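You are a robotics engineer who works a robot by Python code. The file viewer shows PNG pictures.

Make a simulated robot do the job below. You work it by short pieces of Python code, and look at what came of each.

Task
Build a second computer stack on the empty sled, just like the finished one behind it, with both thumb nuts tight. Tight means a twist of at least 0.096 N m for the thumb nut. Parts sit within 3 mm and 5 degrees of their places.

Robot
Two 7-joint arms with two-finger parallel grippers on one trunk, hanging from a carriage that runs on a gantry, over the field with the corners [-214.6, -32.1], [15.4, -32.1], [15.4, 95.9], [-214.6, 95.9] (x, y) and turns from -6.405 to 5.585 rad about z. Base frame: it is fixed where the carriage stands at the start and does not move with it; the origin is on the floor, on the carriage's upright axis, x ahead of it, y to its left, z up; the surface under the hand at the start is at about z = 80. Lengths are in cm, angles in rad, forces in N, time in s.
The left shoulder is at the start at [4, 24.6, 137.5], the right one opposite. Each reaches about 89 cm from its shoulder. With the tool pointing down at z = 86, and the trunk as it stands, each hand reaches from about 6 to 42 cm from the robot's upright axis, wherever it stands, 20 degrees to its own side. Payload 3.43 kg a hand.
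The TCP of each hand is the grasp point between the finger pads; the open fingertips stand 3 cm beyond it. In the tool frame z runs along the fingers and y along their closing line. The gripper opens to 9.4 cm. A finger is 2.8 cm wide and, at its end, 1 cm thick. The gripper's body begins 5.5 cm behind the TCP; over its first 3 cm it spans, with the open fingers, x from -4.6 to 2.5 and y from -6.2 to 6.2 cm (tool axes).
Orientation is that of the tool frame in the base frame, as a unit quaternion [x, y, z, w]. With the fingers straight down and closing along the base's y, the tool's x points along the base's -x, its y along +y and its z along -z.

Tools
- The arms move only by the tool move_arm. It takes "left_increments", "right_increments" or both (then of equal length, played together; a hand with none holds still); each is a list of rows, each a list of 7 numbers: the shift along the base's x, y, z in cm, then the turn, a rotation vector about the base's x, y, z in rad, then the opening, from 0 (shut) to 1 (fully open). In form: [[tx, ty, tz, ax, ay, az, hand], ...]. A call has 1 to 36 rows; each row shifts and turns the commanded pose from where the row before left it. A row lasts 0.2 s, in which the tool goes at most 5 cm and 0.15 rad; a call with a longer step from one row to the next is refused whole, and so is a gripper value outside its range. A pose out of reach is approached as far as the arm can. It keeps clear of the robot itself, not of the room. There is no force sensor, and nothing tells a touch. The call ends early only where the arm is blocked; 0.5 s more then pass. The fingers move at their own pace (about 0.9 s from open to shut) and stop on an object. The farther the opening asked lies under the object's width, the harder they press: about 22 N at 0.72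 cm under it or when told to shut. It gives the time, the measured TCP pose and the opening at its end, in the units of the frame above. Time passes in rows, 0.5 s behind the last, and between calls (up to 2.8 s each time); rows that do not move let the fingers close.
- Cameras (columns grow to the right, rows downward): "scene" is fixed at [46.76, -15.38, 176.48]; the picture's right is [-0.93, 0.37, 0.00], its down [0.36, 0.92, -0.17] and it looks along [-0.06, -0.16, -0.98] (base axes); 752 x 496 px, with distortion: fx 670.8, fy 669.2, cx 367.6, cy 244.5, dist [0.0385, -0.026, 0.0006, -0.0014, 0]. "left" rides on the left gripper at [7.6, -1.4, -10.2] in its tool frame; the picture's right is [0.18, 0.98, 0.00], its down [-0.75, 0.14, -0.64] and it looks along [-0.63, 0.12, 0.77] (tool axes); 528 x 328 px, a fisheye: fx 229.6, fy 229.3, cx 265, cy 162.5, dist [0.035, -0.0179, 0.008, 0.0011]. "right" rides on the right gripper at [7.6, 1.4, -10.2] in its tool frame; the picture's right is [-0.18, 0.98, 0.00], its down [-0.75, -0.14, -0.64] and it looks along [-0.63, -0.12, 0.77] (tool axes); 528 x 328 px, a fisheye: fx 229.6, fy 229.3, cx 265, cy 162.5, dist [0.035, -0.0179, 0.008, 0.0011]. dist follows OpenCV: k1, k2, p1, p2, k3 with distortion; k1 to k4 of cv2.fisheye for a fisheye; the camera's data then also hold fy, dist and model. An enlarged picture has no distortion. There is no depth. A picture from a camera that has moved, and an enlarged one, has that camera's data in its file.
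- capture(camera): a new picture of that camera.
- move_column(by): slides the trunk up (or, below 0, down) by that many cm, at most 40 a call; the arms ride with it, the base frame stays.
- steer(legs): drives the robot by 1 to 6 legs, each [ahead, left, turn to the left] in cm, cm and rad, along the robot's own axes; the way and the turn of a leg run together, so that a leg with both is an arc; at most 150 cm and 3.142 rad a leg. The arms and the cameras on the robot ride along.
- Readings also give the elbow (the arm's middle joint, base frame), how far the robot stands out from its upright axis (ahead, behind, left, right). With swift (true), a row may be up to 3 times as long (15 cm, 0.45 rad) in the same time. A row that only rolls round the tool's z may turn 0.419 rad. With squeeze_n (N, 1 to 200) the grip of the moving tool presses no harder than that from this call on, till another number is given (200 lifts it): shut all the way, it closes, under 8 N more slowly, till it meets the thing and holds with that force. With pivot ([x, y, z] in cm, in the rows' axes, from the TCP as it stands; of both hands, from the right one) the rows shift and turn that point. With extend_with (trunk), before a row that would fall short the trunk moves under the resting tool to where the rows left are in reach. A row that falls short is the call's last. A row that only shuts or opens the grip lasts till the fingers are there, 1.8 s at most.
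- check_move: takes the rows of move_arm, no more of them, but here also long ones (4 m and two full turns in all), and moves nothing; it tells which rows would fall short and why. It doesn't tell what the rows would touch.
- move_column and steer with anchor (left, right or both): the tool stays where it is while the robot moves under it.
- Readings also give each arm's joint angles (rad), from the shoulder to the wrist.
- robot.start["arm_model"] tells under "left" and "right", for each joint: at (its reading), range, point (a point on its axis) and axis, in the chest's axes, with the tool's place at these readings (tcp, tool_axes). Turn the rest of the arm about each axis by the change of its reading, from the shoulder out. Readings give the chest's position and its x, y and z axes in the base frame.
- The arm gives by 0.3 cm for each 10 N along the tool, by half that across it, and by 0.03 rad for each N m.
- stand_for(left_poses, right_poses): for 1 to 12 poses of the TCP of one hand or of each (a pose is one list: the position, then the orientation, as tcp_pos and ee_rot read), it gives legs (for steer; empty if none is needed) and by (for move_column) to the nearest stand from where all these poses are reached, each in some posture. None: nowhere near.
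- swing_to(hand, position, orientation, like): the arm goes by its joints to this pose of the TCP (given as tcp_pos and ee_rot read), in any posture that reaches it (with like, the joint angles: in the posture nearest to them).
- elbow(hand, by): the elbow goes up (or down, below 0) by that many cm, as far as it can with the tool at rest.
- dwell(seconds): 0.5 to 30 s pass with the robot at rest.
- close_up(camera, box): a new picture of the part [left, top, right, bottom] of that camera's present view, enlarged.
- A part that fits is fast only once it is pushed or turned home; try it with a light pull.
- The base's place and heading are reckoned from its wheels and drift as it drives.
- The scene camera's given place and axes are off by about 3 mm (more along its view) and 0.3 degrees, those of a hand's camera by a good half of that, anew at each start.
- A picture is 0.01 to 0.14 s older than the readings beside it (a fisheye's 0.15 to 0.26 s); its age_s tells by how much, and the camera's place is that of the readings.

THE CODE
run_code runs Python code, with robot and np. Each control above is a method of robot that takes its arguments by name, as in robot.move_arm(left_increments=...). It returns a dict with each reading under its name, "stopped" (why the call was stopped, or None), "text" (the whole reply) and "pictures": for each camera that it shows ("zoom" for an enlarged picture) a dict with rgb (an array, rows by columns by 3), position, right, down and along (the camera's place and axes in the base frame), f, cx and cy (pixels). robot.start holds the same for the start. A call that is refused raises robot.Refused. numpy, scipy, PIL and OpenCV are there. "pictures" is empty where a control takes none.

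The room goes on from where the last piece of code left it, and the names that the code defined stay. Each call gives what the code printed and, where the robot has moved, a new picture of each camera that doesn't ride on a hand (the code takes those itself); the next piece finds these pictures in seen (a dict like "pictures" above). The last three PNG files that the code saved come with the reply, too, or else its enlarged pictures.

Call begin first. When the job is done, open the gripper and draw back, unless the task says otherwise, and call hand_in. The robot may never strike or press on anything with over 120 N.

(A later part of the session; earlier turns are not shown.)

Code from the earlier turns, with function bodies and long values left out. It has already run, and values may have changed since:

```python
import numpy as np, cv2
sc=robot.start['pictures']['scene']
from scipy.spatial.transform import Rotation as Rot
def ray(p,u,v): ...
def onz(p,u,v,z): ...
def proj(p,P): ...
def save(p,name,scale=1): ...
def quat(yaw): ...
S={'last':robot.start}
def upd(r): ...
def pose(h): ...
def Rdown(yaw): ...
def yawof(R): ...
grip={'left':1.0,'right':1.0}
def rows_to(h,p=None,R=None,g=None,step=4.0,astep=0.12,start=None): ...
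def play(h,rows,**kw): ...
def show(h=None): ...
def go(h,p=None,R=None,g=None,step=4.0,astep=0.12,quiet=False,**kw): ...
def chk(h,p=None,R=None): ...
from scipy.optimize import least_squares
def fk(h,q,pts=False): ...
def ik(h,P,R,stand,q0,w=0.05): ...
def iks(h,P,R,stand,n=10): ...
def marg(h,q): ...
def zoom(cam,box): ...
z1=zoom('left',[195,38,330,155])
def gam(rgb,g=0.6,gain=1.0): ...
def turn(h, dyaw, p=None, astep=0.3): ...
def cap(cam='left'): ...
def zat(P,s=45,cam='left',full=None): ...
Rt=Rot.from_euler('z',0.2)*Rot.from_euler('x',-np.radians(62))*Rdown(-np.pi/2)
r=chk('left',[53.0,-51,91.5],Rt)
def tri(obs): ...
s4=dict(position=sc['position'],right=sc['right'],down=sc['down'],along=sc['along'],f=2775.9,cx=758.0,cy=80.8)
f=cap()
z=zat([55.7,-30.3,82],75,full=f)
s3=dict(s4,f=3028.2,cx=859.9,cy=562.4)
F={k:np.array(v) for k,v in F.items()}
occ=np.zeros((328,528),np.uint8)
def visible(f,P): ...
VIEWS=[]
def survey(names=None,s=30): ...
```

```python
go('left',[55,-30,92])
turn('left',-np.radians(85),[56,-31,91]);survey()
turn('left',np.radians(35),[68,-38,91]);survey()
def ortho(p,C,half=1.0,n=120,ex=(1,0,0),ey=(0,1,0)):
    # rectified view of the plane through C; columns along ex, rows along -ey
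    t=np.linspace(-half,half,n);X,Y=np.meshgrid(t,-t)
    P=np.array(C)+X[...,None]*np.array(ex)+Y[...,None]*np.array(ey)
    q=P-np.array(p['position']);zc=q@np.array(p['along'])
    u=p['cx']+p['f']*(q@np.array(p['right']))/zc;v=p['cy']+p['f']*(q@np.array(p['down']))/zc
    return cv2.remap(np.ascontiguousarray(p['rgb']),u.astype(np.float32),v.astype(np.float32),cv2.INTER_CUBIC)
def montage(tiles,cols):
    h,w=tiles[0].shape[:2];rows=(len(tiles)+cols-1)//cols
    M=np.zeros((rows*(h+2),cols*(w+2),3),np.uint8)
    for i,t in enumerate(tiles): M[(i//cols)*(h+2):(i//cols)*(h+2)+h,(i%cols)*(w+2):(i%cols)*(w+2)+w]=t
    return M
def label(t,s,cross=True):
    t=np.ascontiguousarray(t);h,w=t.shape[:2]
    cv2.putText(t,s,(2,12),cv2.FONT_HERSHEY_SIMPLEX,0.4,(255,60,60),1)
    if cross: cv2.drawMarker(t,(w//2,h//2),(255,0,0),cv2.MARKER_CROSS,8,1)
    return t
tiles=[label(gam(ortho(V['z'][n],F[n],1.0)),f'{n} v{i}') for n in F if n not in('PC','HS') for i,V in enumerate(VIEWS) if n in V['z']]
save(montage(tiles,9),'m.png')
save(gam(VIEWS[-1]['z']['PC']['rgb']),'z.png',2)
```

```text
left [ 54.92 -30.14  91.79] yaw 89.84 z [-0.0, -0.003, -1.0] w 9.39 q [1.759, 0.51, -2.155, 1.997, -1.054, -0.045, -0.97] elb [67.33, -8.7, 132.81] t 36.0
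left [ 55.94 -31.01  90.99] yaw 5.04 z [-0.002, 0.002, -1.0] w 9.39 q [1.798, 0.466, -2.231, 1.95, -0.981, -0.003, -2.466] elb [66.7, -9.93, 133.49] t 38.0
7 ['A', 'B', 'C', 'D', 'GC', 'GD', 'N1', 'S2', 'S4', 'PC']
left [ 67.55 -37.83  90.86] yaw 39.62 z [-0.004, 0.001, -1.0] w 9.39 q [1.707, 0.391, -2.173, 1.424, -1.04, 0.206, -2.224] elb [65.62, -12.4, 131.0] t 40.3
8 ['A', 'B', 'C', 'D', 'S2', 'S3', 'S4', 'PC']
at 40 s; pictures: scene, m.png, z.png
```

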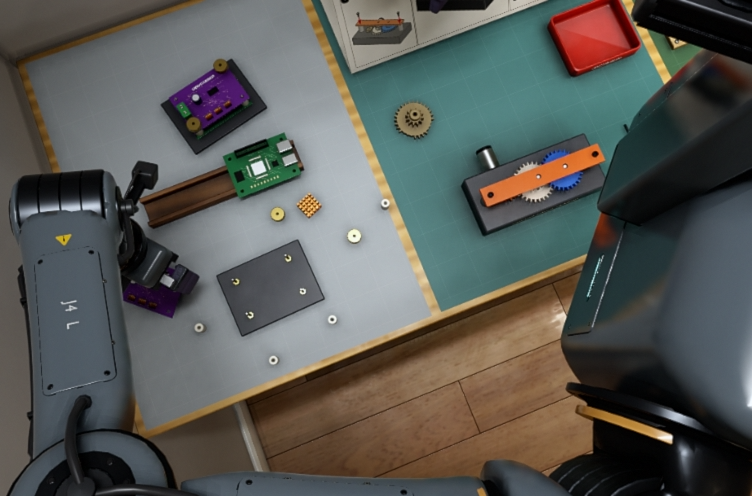

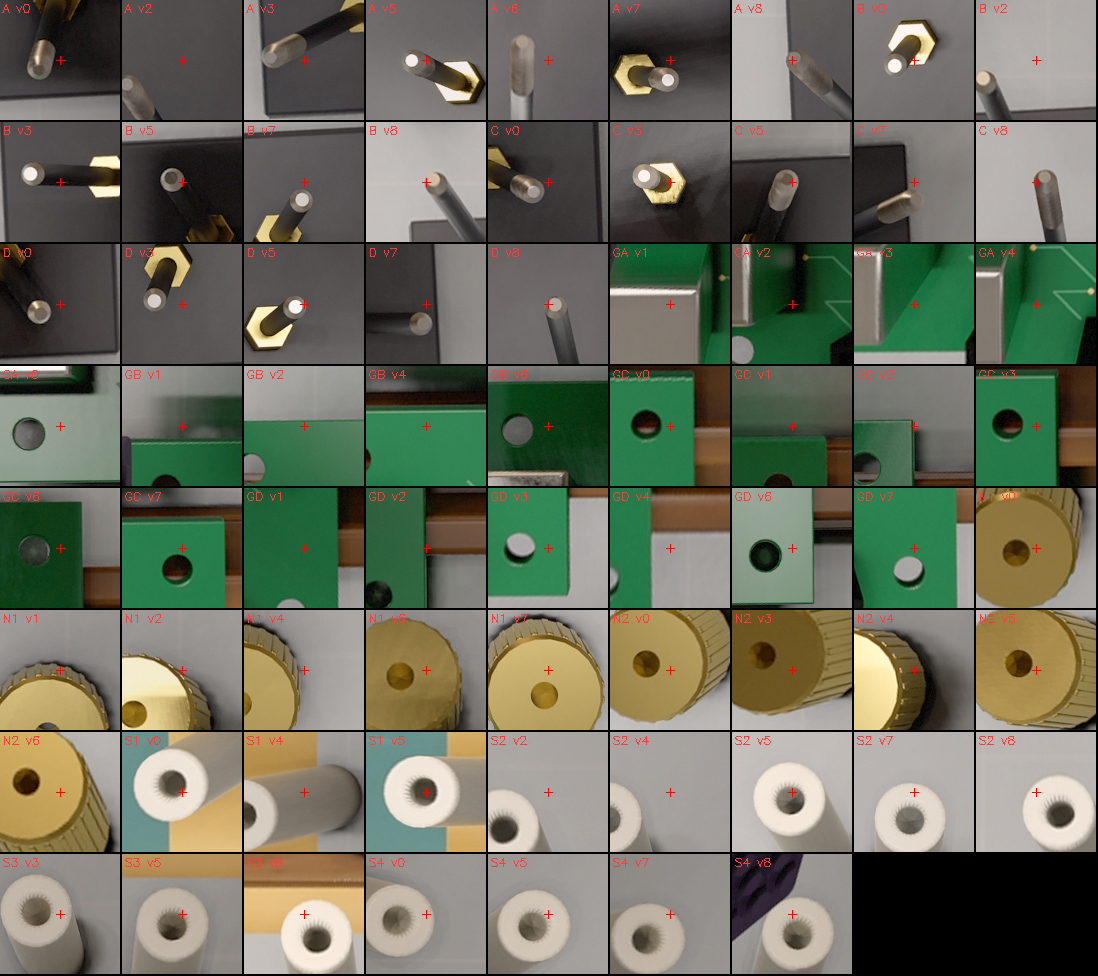

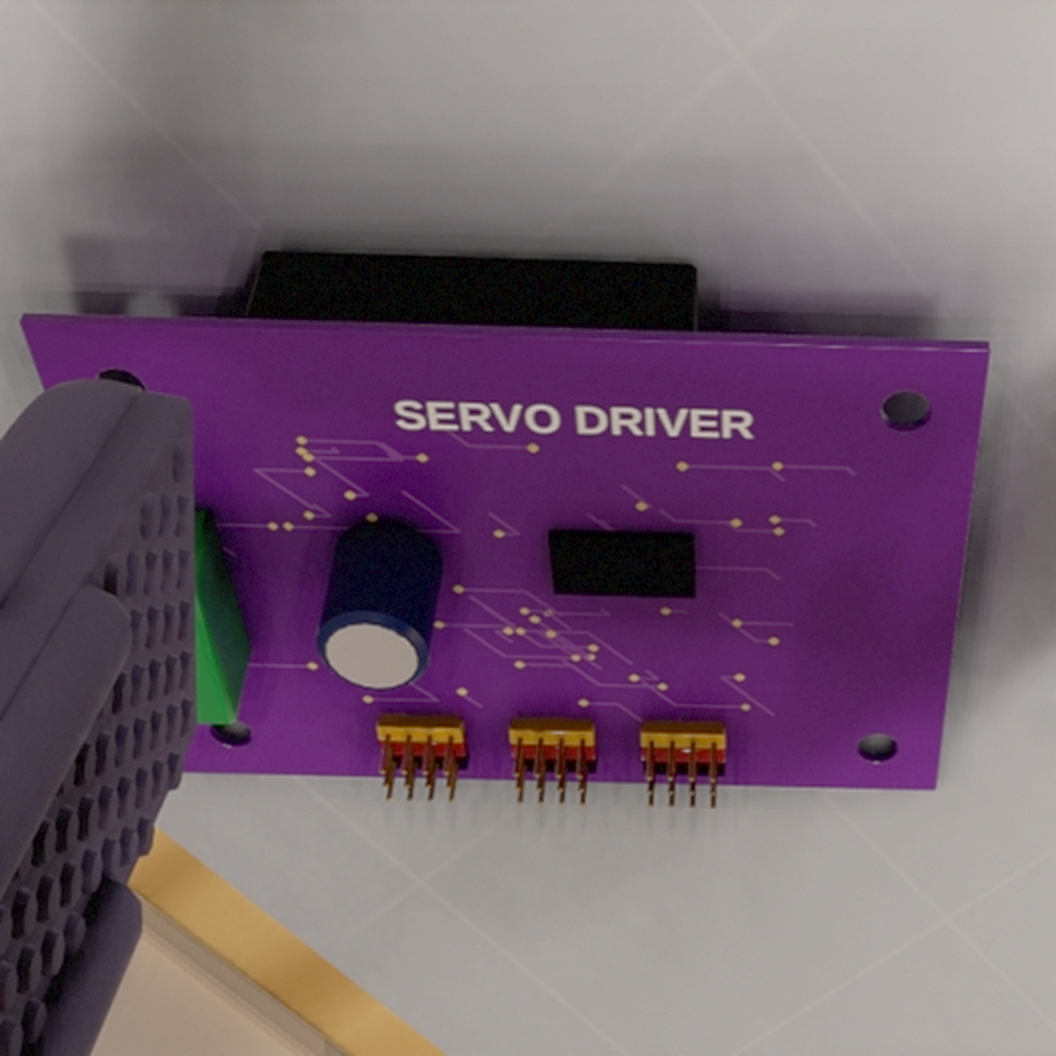

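```python
keys=[(n,i) for n in F if n not in('PC','HS') for i,V in enumerate(VIEWS) if n in V['z']]
pk={('A',0):(39,70),('A',2):(128,83),('A',3):(269,57),('A',5):(412,60),('A',7):(668,80),('A',8):(793,59),('B',0):(895,66),('B',2):(984,79),
('B',3):(30,174),('B',5):(171,177),('B',7):(302,199),('B',8):(436,179),('C',0):(535,192),('C',3):(644,176),('C',5):(787,177),('C',7):(914,203),('C',8):(1045,177),
('D',0):(39,314),('D',3):(154,302),('D',5):(295,306),('D',7):(423,324),('D',8):(556,304),
('GA',2):(738,349),('GA',6):(28,434),('GB',6):(517,430),('GC',0):(646,425),('GC',3):(1007,424),('GC',6):(34,550),('GC',7):(177,569),('GC',2):(866,468),('GC',1):(779,489),('GB',1):(166,490),('GB',2):(250,468),
('GD',2):(377,595),('GD',3):(520,547),('GD',6):(765,555),('GD',7):(908,572),
('N1',0):(1016,553),('N1',2):(133,714),('N1',6):(400,676),('N1',7):(544,695),('N2',0):(646,664),('N2',3):(762,656),('N2',5):(1018,663),('N2',6):(26,781),
('S1',0):(171,785),('S1',5):(422,792),('S1',4):(240,815),('S2',2):(502,828),('S2',5):(789,799),('S2',7):(909,819),('S2',8):(1058,813),('S3',3):(35,911),('S3',5):(172,924),('S3',8):(316,937),('S4',0):(397,920),('S4',5):(534,926),('S4',7):(648,939),('S4',8):(797,933)}
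OBS={}
for k,(x,y) in pk.items():
    j=keys.index(k);x-=(j%9)*122;y-=(j//9)*122
    P=F[k[0]]+np.array([(x-59.5)/59.5,-(y-59.5)/59.5,0])
    OBS[k]=proj(VIEWS[k[1]]['z'][k[0]],P)
for i,V in enumerate(VIEWS):
    ps=np.array([z['position'] for z in V['z'].values()]);print(i,V['full']['position'],ps[0],ps[-1],V['tcp'][0]+V['tcp'][1].apply([7.6,-1.4,-10.2]))
def camR(p): 
    M=np.array([p['right'],p['down'],p['along']]).T
    U,_,Vt=np.linalg.svd(M);return U@Vt
def bundle(OBS,sig_px=1.5,sp=0.06,sr=0.002):
    names=sorted({k[0] for k in OBS});nv=len(VIEWS)
    def unpack(x): return x[:6],x[6:6+6*nv].reshape(nv,6),x[6+6*nv:].reshape(-1,3)
    Z={k:(VIEWS[k[1]]['z'][k[0]]) for k in OBS};RZ={k:camR(Z[k]) for k in OBS}
    def f(x):
        m,dv,P=unpack(x);res=[]
        Rm=Rot.from_rotvec(m[3:]).as_matrix();Rv=Rot.from_rotvec(dv[:,3:]).as_matrix()
        for k,uv in OBS.items():
            z=Z[k];R0=RZ[k];R=Rv[k[1]]@R0@Rm;o=z['position']+R0@m[:3]+dv[k[1],:3]
            c=R.T@(P[names.index(k[0])]-o)
            res+=[(z['cx']+z['f']*c[0]/c[2]-uv[0])/sig_px,(z['cy']+z['f']*c[1]/c[2]-uv[1])/sig_px]
        return np.r_[res,m[:3]/0.2,m[3:]/0.004,(dv[:,:3]/sp).ravel(),(dv[:,3:]/sr).ravel()]
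    x0=np.r_[np.zeros(6+6*nv),np.concatenate([F[n] for n in names])]
    s=least_squares(f,x0,loss='soft_l1');m,dv,P=unpack(s.x)
    r=s.fun[:2*len(OBS)].reshape(-1,2)*sig_px
    return m,dv,dict(zip(names,P)),dict(zip(OBS,r))
m,dv,PP,res=bundle(OBS)
print('mount',m[:3],np.degrees(m[3:]));print(np.c_[dv[:,:3],np.degrees(dv[:,3:])])
for n in PP: print(n,PP[n])
print(np.sqrt(np.mean([r@r for r in res.values()])),{k:r for k,r in res.items() if r@r>6})
```

```text
0 [ 53.83 -25.38 103.89] [ 53.83 -25.38 103.89] [ 53.83 -25.38 103.89] [ 54.016 -25.486 103.967]
1 [ 50.65 -35.48 102.2 ] [ 50.65 -35.48 102.2 ] [ 50.65 -35.48 102.2 ] [ 50.685 -35.376 102.229]
2 [ 57.84 -44.53 102.03] [ 57.84 -44.53 102.03] [ 57.84 -44.53 102.03] [ 57.785 -44.59  101.905]
3 [ 61.27 -28.46 101.44] [ 61.27 -28.46 101.44] [ 61.27 -28.46 101.44] [ 61.332 -28.415 101.492]
4 [ 51.36 -32.62 101.41] [ 51.36 -32.62 101.41] [ 51.36 -32.62 101.41] [ 51.489 -32.72  101.47 ]
5 [ 56.49 -35.62 101.  ] [ 56.49 -35.62 101.  ] [ 56.49 -35.62 101.  ] [ 56.469 -35.57  100.906]
6 [ 51.39 -51.64 102.43] [ 51.39 -51.64 102.43] [ 51.39 -51.64 102.43] [ 51.446 -51.584 102.511]
7 [ 48.51 -33.16 101.25] [ 48.51 -33.16 101.25] [ 48.51 -33.16 101.25] [ 48.514 -33.092 101.202]
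8 [ 62.67 -43.75 101.1 ] [ 62.67 -43.75 101.1 ] [ 62.67 -43.75 101.1 ] [ 62.634 -43.761 101.079]
mount [ 0.007 -0.402 -0.214] [ 0.011  0.117 -0.008]
[[ 0.023 -0.152  0.064 -0.847  0.011  0.118]
 [-0.108  0.119  0.     0.09   0.081 -0.055]
 [ 0.042  0.048 -0.092 -0.009 -0.094 -0.057]
 [-0.132 -0.296  0.006 -0.115  0.147  0.013]
 [ 0.069  0.033 -0.061  0.051 -0.249 -0.021]
 [-0.133  0.113 -0.033  0.087  0.054  0.125]
 [ 0.022 -0.19  -0.018 -0.108 -0.009 -0.004]
 [ 0.028  0.11   0.156  0.02  -0.03  -0.031]
 [ 0.014 -0.116  0.039  0.005 -0.018 -0.007]]
A [ 51.541 -33.737  83.693]
B [ 51.267 -28.347  83.088]
C [ 59.55  -27.929  83.667]
D [ 59.817 -33.312  83.103]
GA [ 46.017 -51.088  81.241]
GB [ 46.019 -45.716  81.355]
GC [ 54.28  -45.629  81.374]
GD [ 54.332 -50.992  81.378]
N1 [ 50.677 -40.705  80.395]
N2 [ 41.222 -33.313  80.392]
S1 [ 35.093 -36.135  81.062]
S2 [ 48.711 -22.856  81.022]
S3 [ 58.629 -20.622  81.07 ]
S4 [ 66.923 -28.918  81.079]
1.1818492081599101 {('B', 8): array([ 2.759, -1.809]), ('C', 7): array([3.357, 2.576]), ('S4', 5): array([0.68 , 2.966])}
at 40 s; pictures: none, as the robot has not moved
```

```python
for n in PP: F[n]=PP[n].copy()
F['HS']=np.array([45.8,-40.2,80.8])
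def settle(t=1.0): return upd(robot.dwell(seconds=t))
VOLD=VIEWS;VIEWS=[]
def sv(names=None):
    settle(1.2);show('left');return survey(names)
sv()
turn('left',np.radians(-35),[67,-36,91]);sv()
go('left',[56,-31,91]);sv()
go('left',[52,-46,92]);sv()
turn('left',np.radians(85),[50,-44,92]);sv()
go('left',[55,-28,91]);sv()
turn('left',np.pi/2,[54,-30,91]);sv()
go('left',[42,-35,91]);sv()
go('left',[50,-47,92]);sv()
turn('left',np.pi/2,[52,-45,92]);sv()
go('left',[55.5,-32,91]);sv()
go('left',[68,-37,91]);sv()
keys=[(n,i) for n in F if n not in('PC','HS') for i,V in enumerate(VIEWS) if n in V['z']]
tiles=[label(gam(ortho(VIEWS[i]['z'][n],F[n],0.75,120)),f'{n} v{i}') for n,i in keys]
save(montage(tiles,10),'m.png')
```

```text
left [ 67.53 -37.82  90.87] yaw 39.62 z [0.001, -0.002, -1.0] w 9.39 q [1.707, 0.393, -2.173, 1.429, -1.038, 0.201, -2.222] elb [66.18, -12.29, 130.84] t 41.5
0 ['A', 'B', 'C', 'D', 'S2', 'S3', 'S4', 'PC']
left [ 67.01 -36.23  91.19] yaw 4.81 z [-0.002, 0.002, -1.0] w 9.39 q [1.792, 0.393, -2.302, 1.531, -0.934, 0.23, -2.747] elb [65.86, -11.89, 133.46] t 43.2
left [ 67.01 -36.23  91.18] yaw 4.93 z [-0.004, 0.002, -1.0] w 9.39 q [1.791, 0.393, -2.302, 1.531, -0.934, 0.232, -2.747] elb [65.86, -11.89, 133.46] t 44.4
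1 ['C', 'D', 'S3', 'S4', 'PC']
left [ 56.12 -30.89  90.87] yaw 4.93 z [-0.002, 0.002, -1.0] w 9.39 q [1.82, 0.452, -2.265, 1.955, -0.949, 0.007, -2.459] elb [66.51, -10.02, 134.23] t 45.7
left [ 56.16 -30.89  90.87] yaw 4.93 z [-0.004, -0.0, -1.0] w 9.39 q [1.82, 0.452, -2.265, 1.951, -0.951, 0.01, -2.461] elb [66.51, -10.02, 134.23] t 46.9
2 ['A', 'B', 'C', 'D', 'GC', 'GD', 'S2', 'S4', 'PC']
left [ 51.76 -45.65  92.05] yaw 4.93 z [-0.004, 0.004, -1.0] w 9.39 q [1.749, 0.059, -2.145, 1.496, -1.023, 0.223, -2.436] elb [59.4, -21.69, 132.79] t 48.1
left [ 51.78 -45.64  92.05] yaw 4.93 z [-0.004, -0.0, -1.0] w 9.39 q [1.749, 0.063, -2.145, 1.501, -1.021, 0.218, -2.436] elb [59.63, -21.62, 132.49] t 49.3
3 ['A', 'B', 'GA', 'GB', 'GC', 'GD', 'N1', 'N2', 'S2', 'S3', 'HS']
left [ 50.13 -43.98  91.92] yaw 89.84 z [-0.006, -0.006, -1.0] w 9.39 q [1.595, 0.155, -1.916, 1.552, -1.225, 0.031, -1.002] elb [61.22, -19.65, 128.34] t 51.4
left [ 50.12 -44.02  91.89] yaw 89.84 z [-0.004, -0.001, -1.0] w 9.39 q [1.593, 0.154, -1.916, 1.548, -1.225, 0.035, -1.005] elb [61.22, -19.65, 128.34] t 52.6
4 ['A', 'GA', 'GB', 'GC', 'N1', 'N2', 'HS', 'PC']
left [ 55.04 -28.2   90.88] yaw 89.76 z [-0.006, -0.006, -1.0] w 9.39 q [1.614, 0.618, -2.009, 2.023, -1.173, -0.141, -1.035] elb [68.37, -5.38, 128.73] t 54.0
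left [ 55.06 -28.15  90.84] yaw 89.76 z [-0.006, -0.003, -1.0] w 9.39 q [1.614, 0.616, -2.009, 2.021, -1.176, -0.14, -1.033] elb [68.37, -5.38, 128.73] t 55.2
5 ['A', 'B', 'C', 'D', 'N2', 'S1', 'S2', 'S3', 'S4']
left [ 53.74 -30.02  91.08] yaw -179.89 z [-0.0, 0.002, -1.0] w 9.39 q [1.567, 0.569, -1.911, 1.993, -1.258, -0.141, 0.579] elb [67.84, -6.91, 126.67] t 57.4
left [ 53.73 -30.04  91.1 ] yaw -179.89 z [0.0, 0.0, -1.0] w 9.39 q [1.567, 0.571, -1.911, 1.995, -1.257, -0.143, 0.578] elb [67.84, -6.91, 126.67] t 58.6
6 ['A', 'B', 'C', 'D', 'GA', 'GC', 'GD', 'N2', 'S3']
left [ 42.18 -34.97  90.95] yaw -179.89 z [0.002, 0.0, -1.0] w 9.39 q [1.536, 0.218, -1.908, 1.958, -1.264, -0.161, 0.897] elb [62.73, -17.93, 126.79] t 59.8
left [ 42.21 -34.96  90.97] yaw -180.00 z [0.0, 0.0, -1.0] w 9.39 q [1.536, 0.22, -1.908, 1.96, -1.262, -0.161, 0.895] elb [62.73, -17.93, 126.79] t 61.0
7 ['GA', 'GB', 'GD', 'N1', 'N2', 'S1', 'HS']
left [ 50.36 -47.02  91.88] yaw -180.00 z [-0.002, 0.004, -1.0] w 9.39 q [1.614, 0.058, -1.972, 1.414, -1.185, 0.105, 0.541] elb [59.56, -21.9, 129.12] t 62.2
left [ 50.27 -46.94  91.94] yaw -180.00 z [0.0, 0.0, -1.0] w 9.39 q [1.614, 0.058, -1.97, 1.415, -1.183, 0.101, 0.543] elb [59.56, -21.9, 129.12] t 63.4
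8 ['A', 'B', 'GA', 'GB', 'GC', 'GD', 'N1', 'S2']
left [ 52.16 -45.19  92.16] yaw -90.24 z [0.001, -0.001, -1.0] w 9.39 q [1.588, 0.154, -1.908, 1.475, -1.239, 0.045, 2.066] elb [61.56, -19.6, 128.09] t 65.6
left [ 52.16 -45.14  92.12] yaw -90.24 z [0.003, -0.0, -1.0] w 9.39 q [1.588, 0.152, -1.908, 1.473, -1.239, 0.045, 2.068] elb [61.13, -19.78, 128.07] t 66.8
9 ['GA', 'GB', 'GC', 'GD', 'N1', 'HS', 'PC']
left [ 55.47 -31.82  90.96] yaw -90.16 z [0.001, -0.001, -1.0] w 9.39 q [1.587, 0.538, -1.948, 1.904, -1.215, -0.11, 2.086] elb [67.45, -8.01, 127.8] t 68.0
left [ 55.45 -31.81  90.96] yaw -90.16 z [0.003, -0.0, -1.0] w 9.39 q [1.587, 0.534, -1.946, 1.902, -1.216, -0.108, 2.087] elb [67.63, -8.21, 127.7] t 69.2
10 ['A', 'B', 'C', 'D', 'GC', 'N1', 'N2', 'S1', 'S4', 'PC']
left [ 68.16 -37.41  90.84] yaw -90.16 z [0.0, 0.0, -1.0] w 9.39 q [1.6, 0.452, -1.986, 1.396, -1.178, 0.094, 1.696] elb [66.63, -10.81, 128.08] t 70.4
left [ 68.13 -37.41  90.86] yaw -90.16 z [0.003, -0.003, -1.0] w 9.39 q [1.602, 0.454, -1.986, 1.4, -1.178, 0.091, 1.7] elb [66.55, -10.71, 127.89] t 71.6
11 ['A', 'D', 'GA', 'GB', 'GC', 'N1', 'HS', 'PC']
at 72 s; pictures: scene, m.png
```

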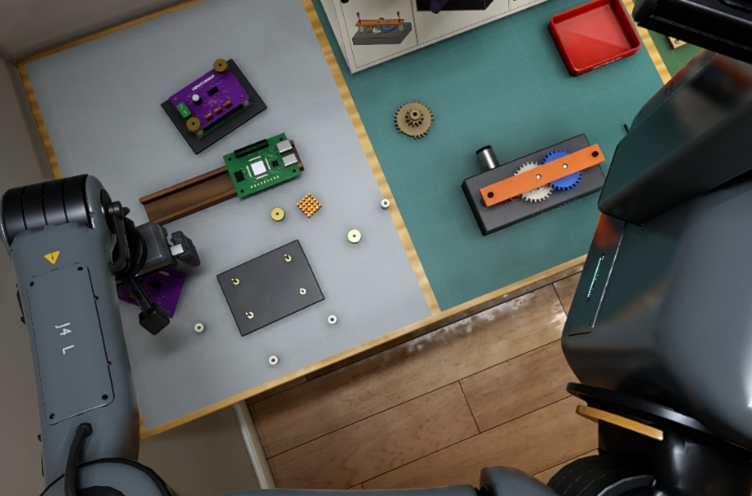

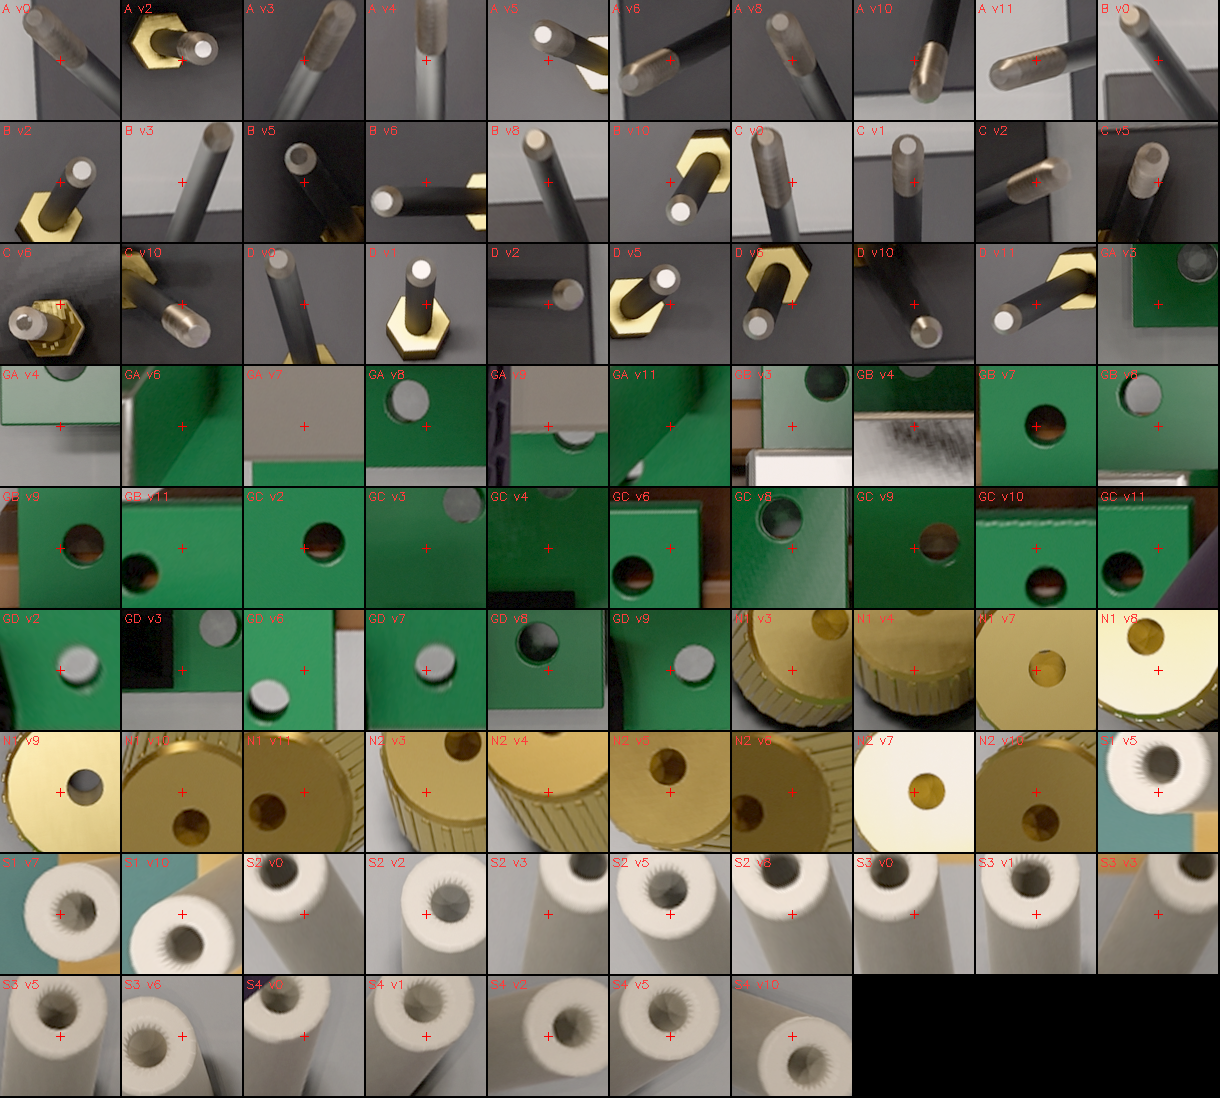

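```python
pk={('A',0):(37,17),('A',2):(203,49),('A',3):(340,13),('A',5):(542,35),('A',6):(631,81),('A',8):(780,22),('A',10):(925,90),('A',11):(1001,75),('B',0):(1131,16),
('B',2):(82,170),('B',3):(219,134),('B',5):(299,156),('B',6):(383,201),('B',8):(536,140),('B',10):(680,212),('C',0):(765,136),('C',1):(907,146),('C',2):(1058,170),('C',5):(1153,156),
('C',6):(23,322),('C',10):(197,333),('D',0):(279,258),('D',1):(421,270),('D',2):(570,294),('D',5):(666,278),('D',6):(757,326),('D',10):(928,333),('D',11):(1003,321),
('GA',3):(1197,262),('GA',8):(408,401),('GB',3):(826,380),('GB',7):(1045,426),('GB',8):(1139,396),('GB',9):(83,544),('GB',11):(137,575),('GC',2):(324,543),('GC',3):(464,502),('GC',6):(632,577),('GC',8):(781,520),('GC',9):(939,544),('GC',10):(1046,587),('GC',11):(1122,573),
('GD',2):(77,667),('GD',3):(220,627),('GD',6):(269,700),('GD',7):(436,665),('GD',8):(537,642),('GD',9):(694,666),('N1',3):(830,622),('N1',7):(1047,668),('N1',8):(1145,636),
('N1',9):(85,787),('N1',10):(191,827),('N1',11):(267,812),('N2',3):(462,744),('N2',5):(667,767),('N2',6):(744,814),('N2',7):(926,791),('N2',10):(1040,822),('S1',5):(1158,764),
('S1',7):(73,912),('S1',10):(182,946),('S2',0):(277,868),('S2',2):(450,903),('S2',5):(666,888),('S2',8):(780,869),('S3',0):(888,870),('S3',1):(1030,878),('S3',5):(58,1009),('S3',6):(146,1046),('S4',1):(425,1002),('S4',2):(572,1027),('S4',5):(669,1012),('S4',10):(807,1066)}
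OBS={}
for k,(x,y) in pk.items():
    j=keys.index(k);x-=(j%10)*122;y-=(j//10)*122
    assert -5<x<125 and -5<y<125,k
    P=F[k[0]]+np.array([(x-59.5)/79.33,-(y-59.5)/79.33,0])
    OBS[k]=proj(VIEWS[k[1]]['z'][k[0]],P)
m,dv,PP,res=bundle(OBS)
print('mount',m[:3],np.degrees(m[3:]));print(np.c_[dv[:,:3],np.degrees(dv[:,3:])])
for n in PP: print(n,PP[n])
print(np.sqrt(np.mean([r@r for r in res.values()])),{k:r for k,r in res.items() if r@r>6})
for a,b in ('AB','BC','CD','DA'): print(a,b,np.linalg.norm((PP[a]-PP[b])[:2]),np.linalg.norm((PP['G'+a]-PP['G'+b])[:2]))
```

```text
mount [-0.113 -0.072 -0.059] [0.002 0.138 0.036]
[[ 0.028  0.013  0.027  0.009 -0.03  -0.089]
 [-0.005 -0.035 -0.042 -0.049  0.031 -0.034]
 [ 0.044  0.004  0.027 -0.022 -0.063  0.044]
 [ 0.013  0.033 -0.016  0.076 -0.026 -0.019]
 [-0.     0.    -0.     0.     0.    -0.   ]
 [-0.045 -0.075  0.043 -0.004  0.065  0.072]
 [ 0.084  0.021 -0.09   0.008 -0.079 -0.027]
 [-0.017 -0.026  0.076 -0.05   0.019 -0.023]
 [-0.035  0.008 -0.046  0.021 -0.001  0.035]
 [-0.045  0.032  0.045  0.018  0.06   0.007]
 [-0.032 -0.035 -0.031 -0.001 -0.023  0.021]
 [ 0.034  0.034 -0.003  0.015 -0.004  0.02 ]]
A [ 51.681 -33.672  84.356]
B [ 51.413 -28.488  83.828]
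C [ 59.382 -28.072  84.379]
D [ 59.658 -33.254  83.818]
GA [ 46.37  -50.477  82.106]
GB [ 46.321 -45.273  82.13 ]
GC [ 54.327 -45.185  82.131]
GD [ 54.384 -50.379  82.102]
N1 [ 50.847 -40.41   81.198]
N2 [ 41.716 -33.28   81.183]
S1 [ 35.821 -35.993  81.832]
S2 [ 48.974 -23.239  81.885]
S3 [ 58.504 -20.989  81.82 ]
S4 [ 66.511 -29.033  81.87 ]
0.6621176942454831 {}
A B 5.190446153069704 5.204531435339272
B C 7.979530273358034 8.0064882210087
C D 5.189849866658969 5.194336722088762
D A 7.98745868094301 8.014508203496032
at 72 s; pictures: none, as the robot has not moved
```

```python
for n in PP: F[n]=PP[n].copy()
MOUNT=m.copy();DV=dv.copy()
def fix(p,d=None):
    if p.get('fixed'): return p
    q=dict(p);R0=camR(p);R=R0@Rot.from_rotvec(MOUNT[3:]).as_matrix();o=np.array(p['position'])+R0@MOUNT[:3]
    if d is not None: R=Rot.from_rotvec(d[3:]).as_matrix()@R;o=o+d[:3]
    q.update(position=o,right=R[:,0],down=R[:,1],along=R[:,2],fixed=True,raw_position=p['position'],raw_R=R0);return q
def VZ(i,n): return fix(VIEWS[i]['z'][n],DV[i])
for i in (1,11,10): save(gam(VIEWS[i]['z']['PC']['rgb']),f'p{i}.png',2)
```

```text
at 72 s; pictures: p1.png, p11.png, p10.png
```

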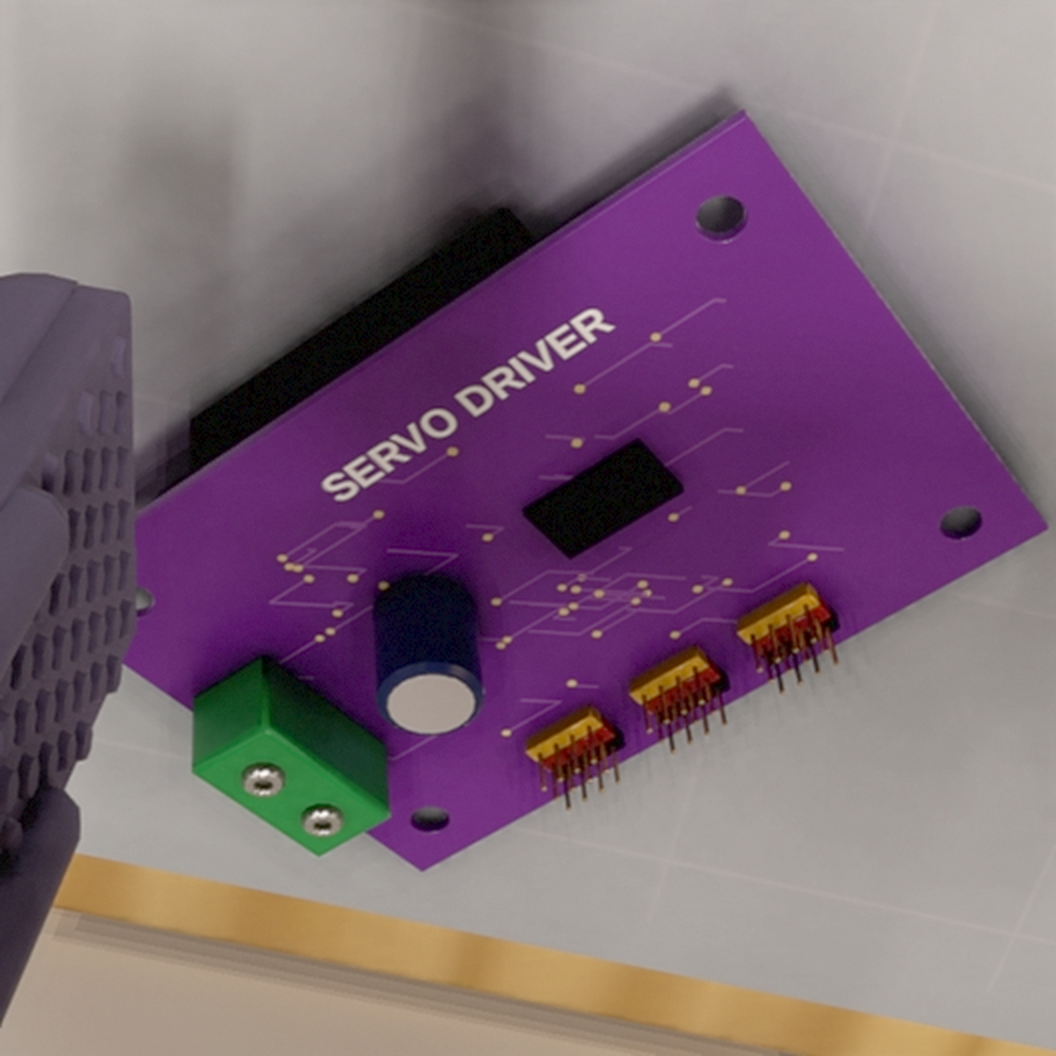

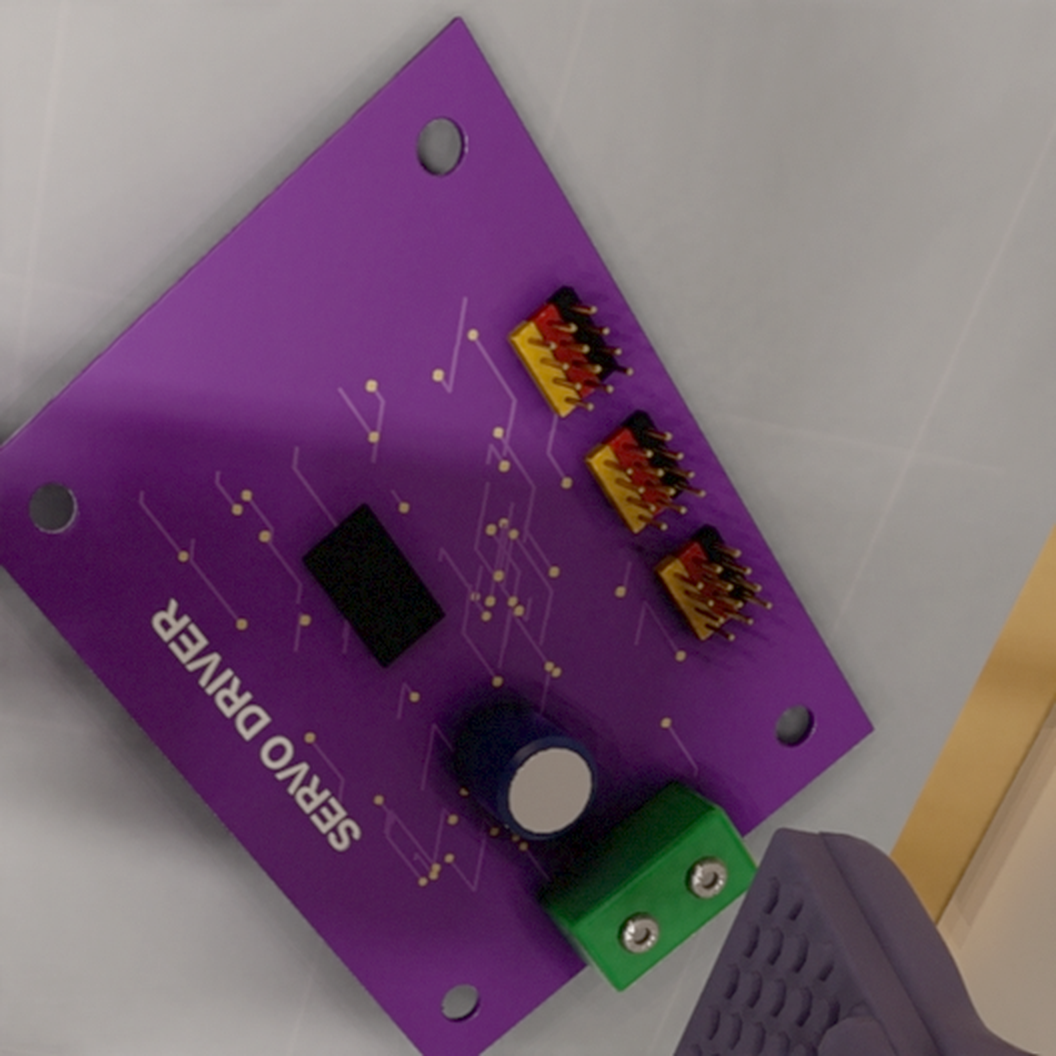

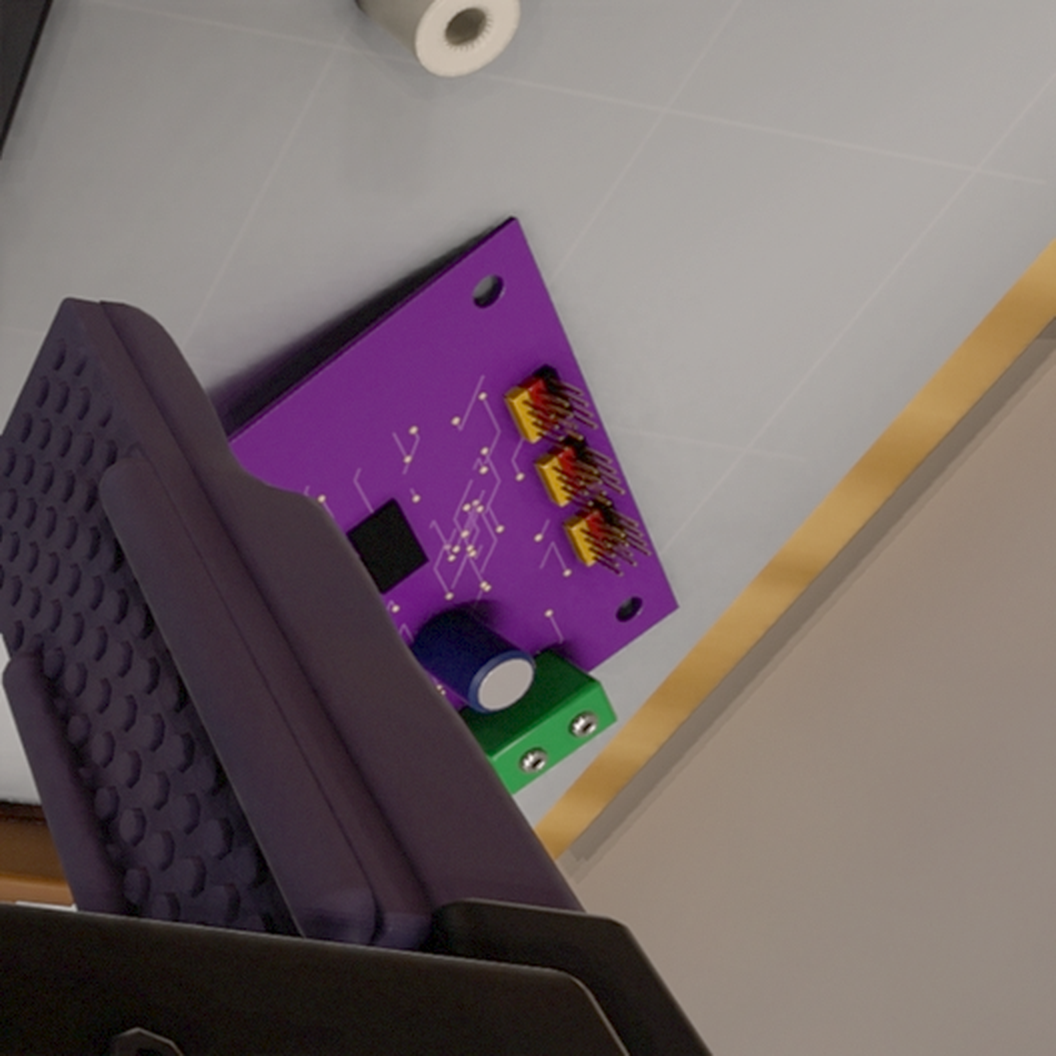

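```python
def h2(x,y): return ((x+.5)/2-.5,(y+.5)/2-.5)
a,b,c,d0=VZ(1,'PC'),VZ(11,'PC'),VZ(10,'PC'),VZ(0,'PC')
T={}
for n,obs in dict(A=[(a,721,218),(b,53,507)],B=[(a,961,523),(b,442,146),(c,488,292)],C=[(a,430,819),(b,795,726),(c,628,609)],D=[(a,131,603),(b,461,1003)],cB=[(a,1048,525),(b,459,17),(c,516,218)],cC=[(a,424,871),(b,874,729),(c,678,605)],cap=[(a,432,702),(b,551,790),(c,504,684)],tiC=[(a,388,814),(b,718,812)],toC=[(a,320,857),(b,760,872)],toD=[(a,194,770),(b,620,990)]).items():
    T[n],e=tri([(p,*h2(x,y)) for p,x,y in obs]);print(n,T[n],np.round(e,3))
HOLES={'A':np.array([-4,-2.6,0]),'B':np.array([-4,2.6,0]),'C':np.array([4,2.6,0]),'D':np.array([4,-2.6,0])}
def rigid(M,W):
    M=np.array(M);W=np.array(W);R,_=Rot.align_vectors(W-W.mean(0),M-M.mean(0));t=W.mean(0)-R.apply(M.mean(0));return R,t
Rp,tp=rigid([HOLES[n] for n in 'ABCD'],[T[n] for n in 'ABCD']);print(Rp.as_euler('ZYX',degrees=True),tp)
for n in T: print(n,Rp.inv().apply(T[n]-tp))
Rg,tg=rigid([HOLES[n] for n in 'ABCD'],[F['G'+n] for n in 'ABCD']);print('green',Rg.as_euler('ZYX',degrees=True),tg)
Rs,ts=rigid([HOLES[n] for n in 'ABCD'],[F[n]-[0,0,0.545*(n in 'AC')] for n in 'ABCD']);print('sled',Rs.as_euler('ZYX',degrees=True),ts)
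# heights from rectified views
tiles=[]
for zz in (81.0,81.1,81.2,81.3):
    for i,n in ((2,'A'),(6,'C'),(1,'D'),(5,'D'),(10,'B'),(6,'D'),(2,'B'),(10,'C'),(6,'B')):
        tiles.append(label(gam(ortho(VZ(i,n),[F[n][0],F[n][1],zz],0.75,120)),f'{n} v{i} {zz}'))
save(montage(tiles,9),'m.png')
```

```text
A [ 66.782 -36.727  81.675] [0.003 0.003]
B [ 70.085 -32.992  80.265] [0.013 0.026 0.026]
C [ 76.074 -38.29   80.253] [0.018 0.028 0.031]
D [ 72.769 -42.006  81.727] [0.006 0.006]
cB [ 69.98  -31.919  80.013] [0.026 0.023 0.017]
cC [ 77.16  -38.231  80.013] [0.025 0.032 0.028]
cap [ 72.646 -38.543  82.533] [0.026 0.032 0.028]
tiC [ 74.901 -38.791  81.829] [0.024 0.024]
toC [ 75.713 -39.475  81.864] [0.014 0.014]
toD [ 74.38  -41.022  82.42 ] [0.015 0.015]
[-41.472  -0.148 -16.151] [ 71.428 -37.504  80.98 ]
A [-3.993 -2.592 -0.016]
B [-3.995  2.589  0.016]
C [ 4.     2.595 -0.016]
D [ 3.988 -2.592  0.016]
cB [-4.786  3.365 -0.02 ]
cC [ 4.775  3.396 -0.036]
cap [ 1.605 -0.404  1.495]
tiC [3.457 1.049 1.178]
toC [4.519 1.065 1.216]
toD [ 4.546 -1.051  1.183]
green [0.644 0.012 0.29 ] [ 50.35  -47.828  82.117]
sled [ 2.997 -0.05   0.182] [ 55.533 -30.872  83.823]
at 72 s; pictures: m.png
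```

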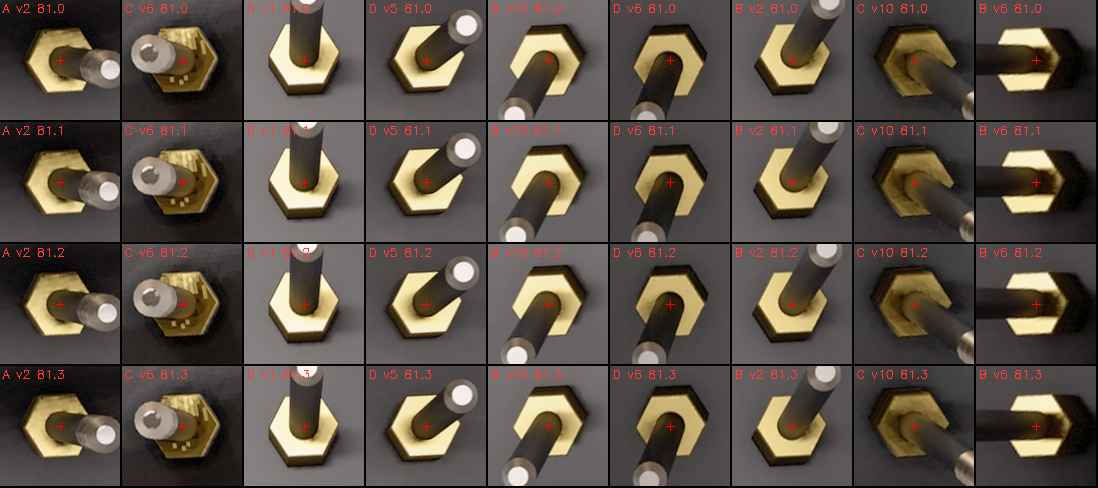

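```python
go('left',[57,-36,94])
turn('left',-np.pi/2)
def setgrip(h,g,**kw):
    r=upd(robot.move_arm(**{h+'_increments':[[0,0,0,0,0,0,float(g)]]},**kw));grip[h]=g;return r
# tool-frame camera (nominal from the description), then the calibrated mount
f=cap();p,R=pose('left')
print(R.inv().apply(f['position']-p),(R.inv().as_matrix()@camR(f)).T)
FZ={}
for g in (0.72,0.4,0.13,0.0):
    setgrip('left',g);settle(0.8);w=S['last']['left_width'];f=cap()
    b=[265-130,162-130,265+130,162+60] if g>0.5 else ([205,50,325,170] if g>0.3 else [235,75,315,155])
    FZ[g]=(w,zoom('left',b),pose('left'));print(g,w)
save(gam(FZ[0.72][1]['rgb']),'a.png',2);save(gam(FZ[0.13][1]['rgb']),'b.png',2);save(gam(FZ[0.0][1]['rgb']),'c.png',2)
```

```text
left [ 56.99 -35.89  93.87] yaw -90.16 z [0.003, -0.003, -1.0] w 9.39 q [1.658, 0.45, -1.941, 1.778, -1.23, 0.005, 2.056] elb [66.32, -11.12, 130.19] t 72.7
left [ 56.82 -35.82  94.08] yaw 179.66 z [-0.002, -0.002, -1.0] w 9.39 q [1.812, 0.393, -2.143, 1.82, -1.054, 0.103, 0.559] elb [65.87, -12.13, 134.32] t 74.5
[  7.621  -1.495 -10.258] [[ 0.185  0.983  0.   ]
 [-0.755  0.142 -0.641]
 [-0.63   0.118  0.768]]
0.72 6.82
0.4 3.81
0.13 1.19
0.0 0.02
at 81 s; pictures: scene, a.png, b.png, c.png
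```

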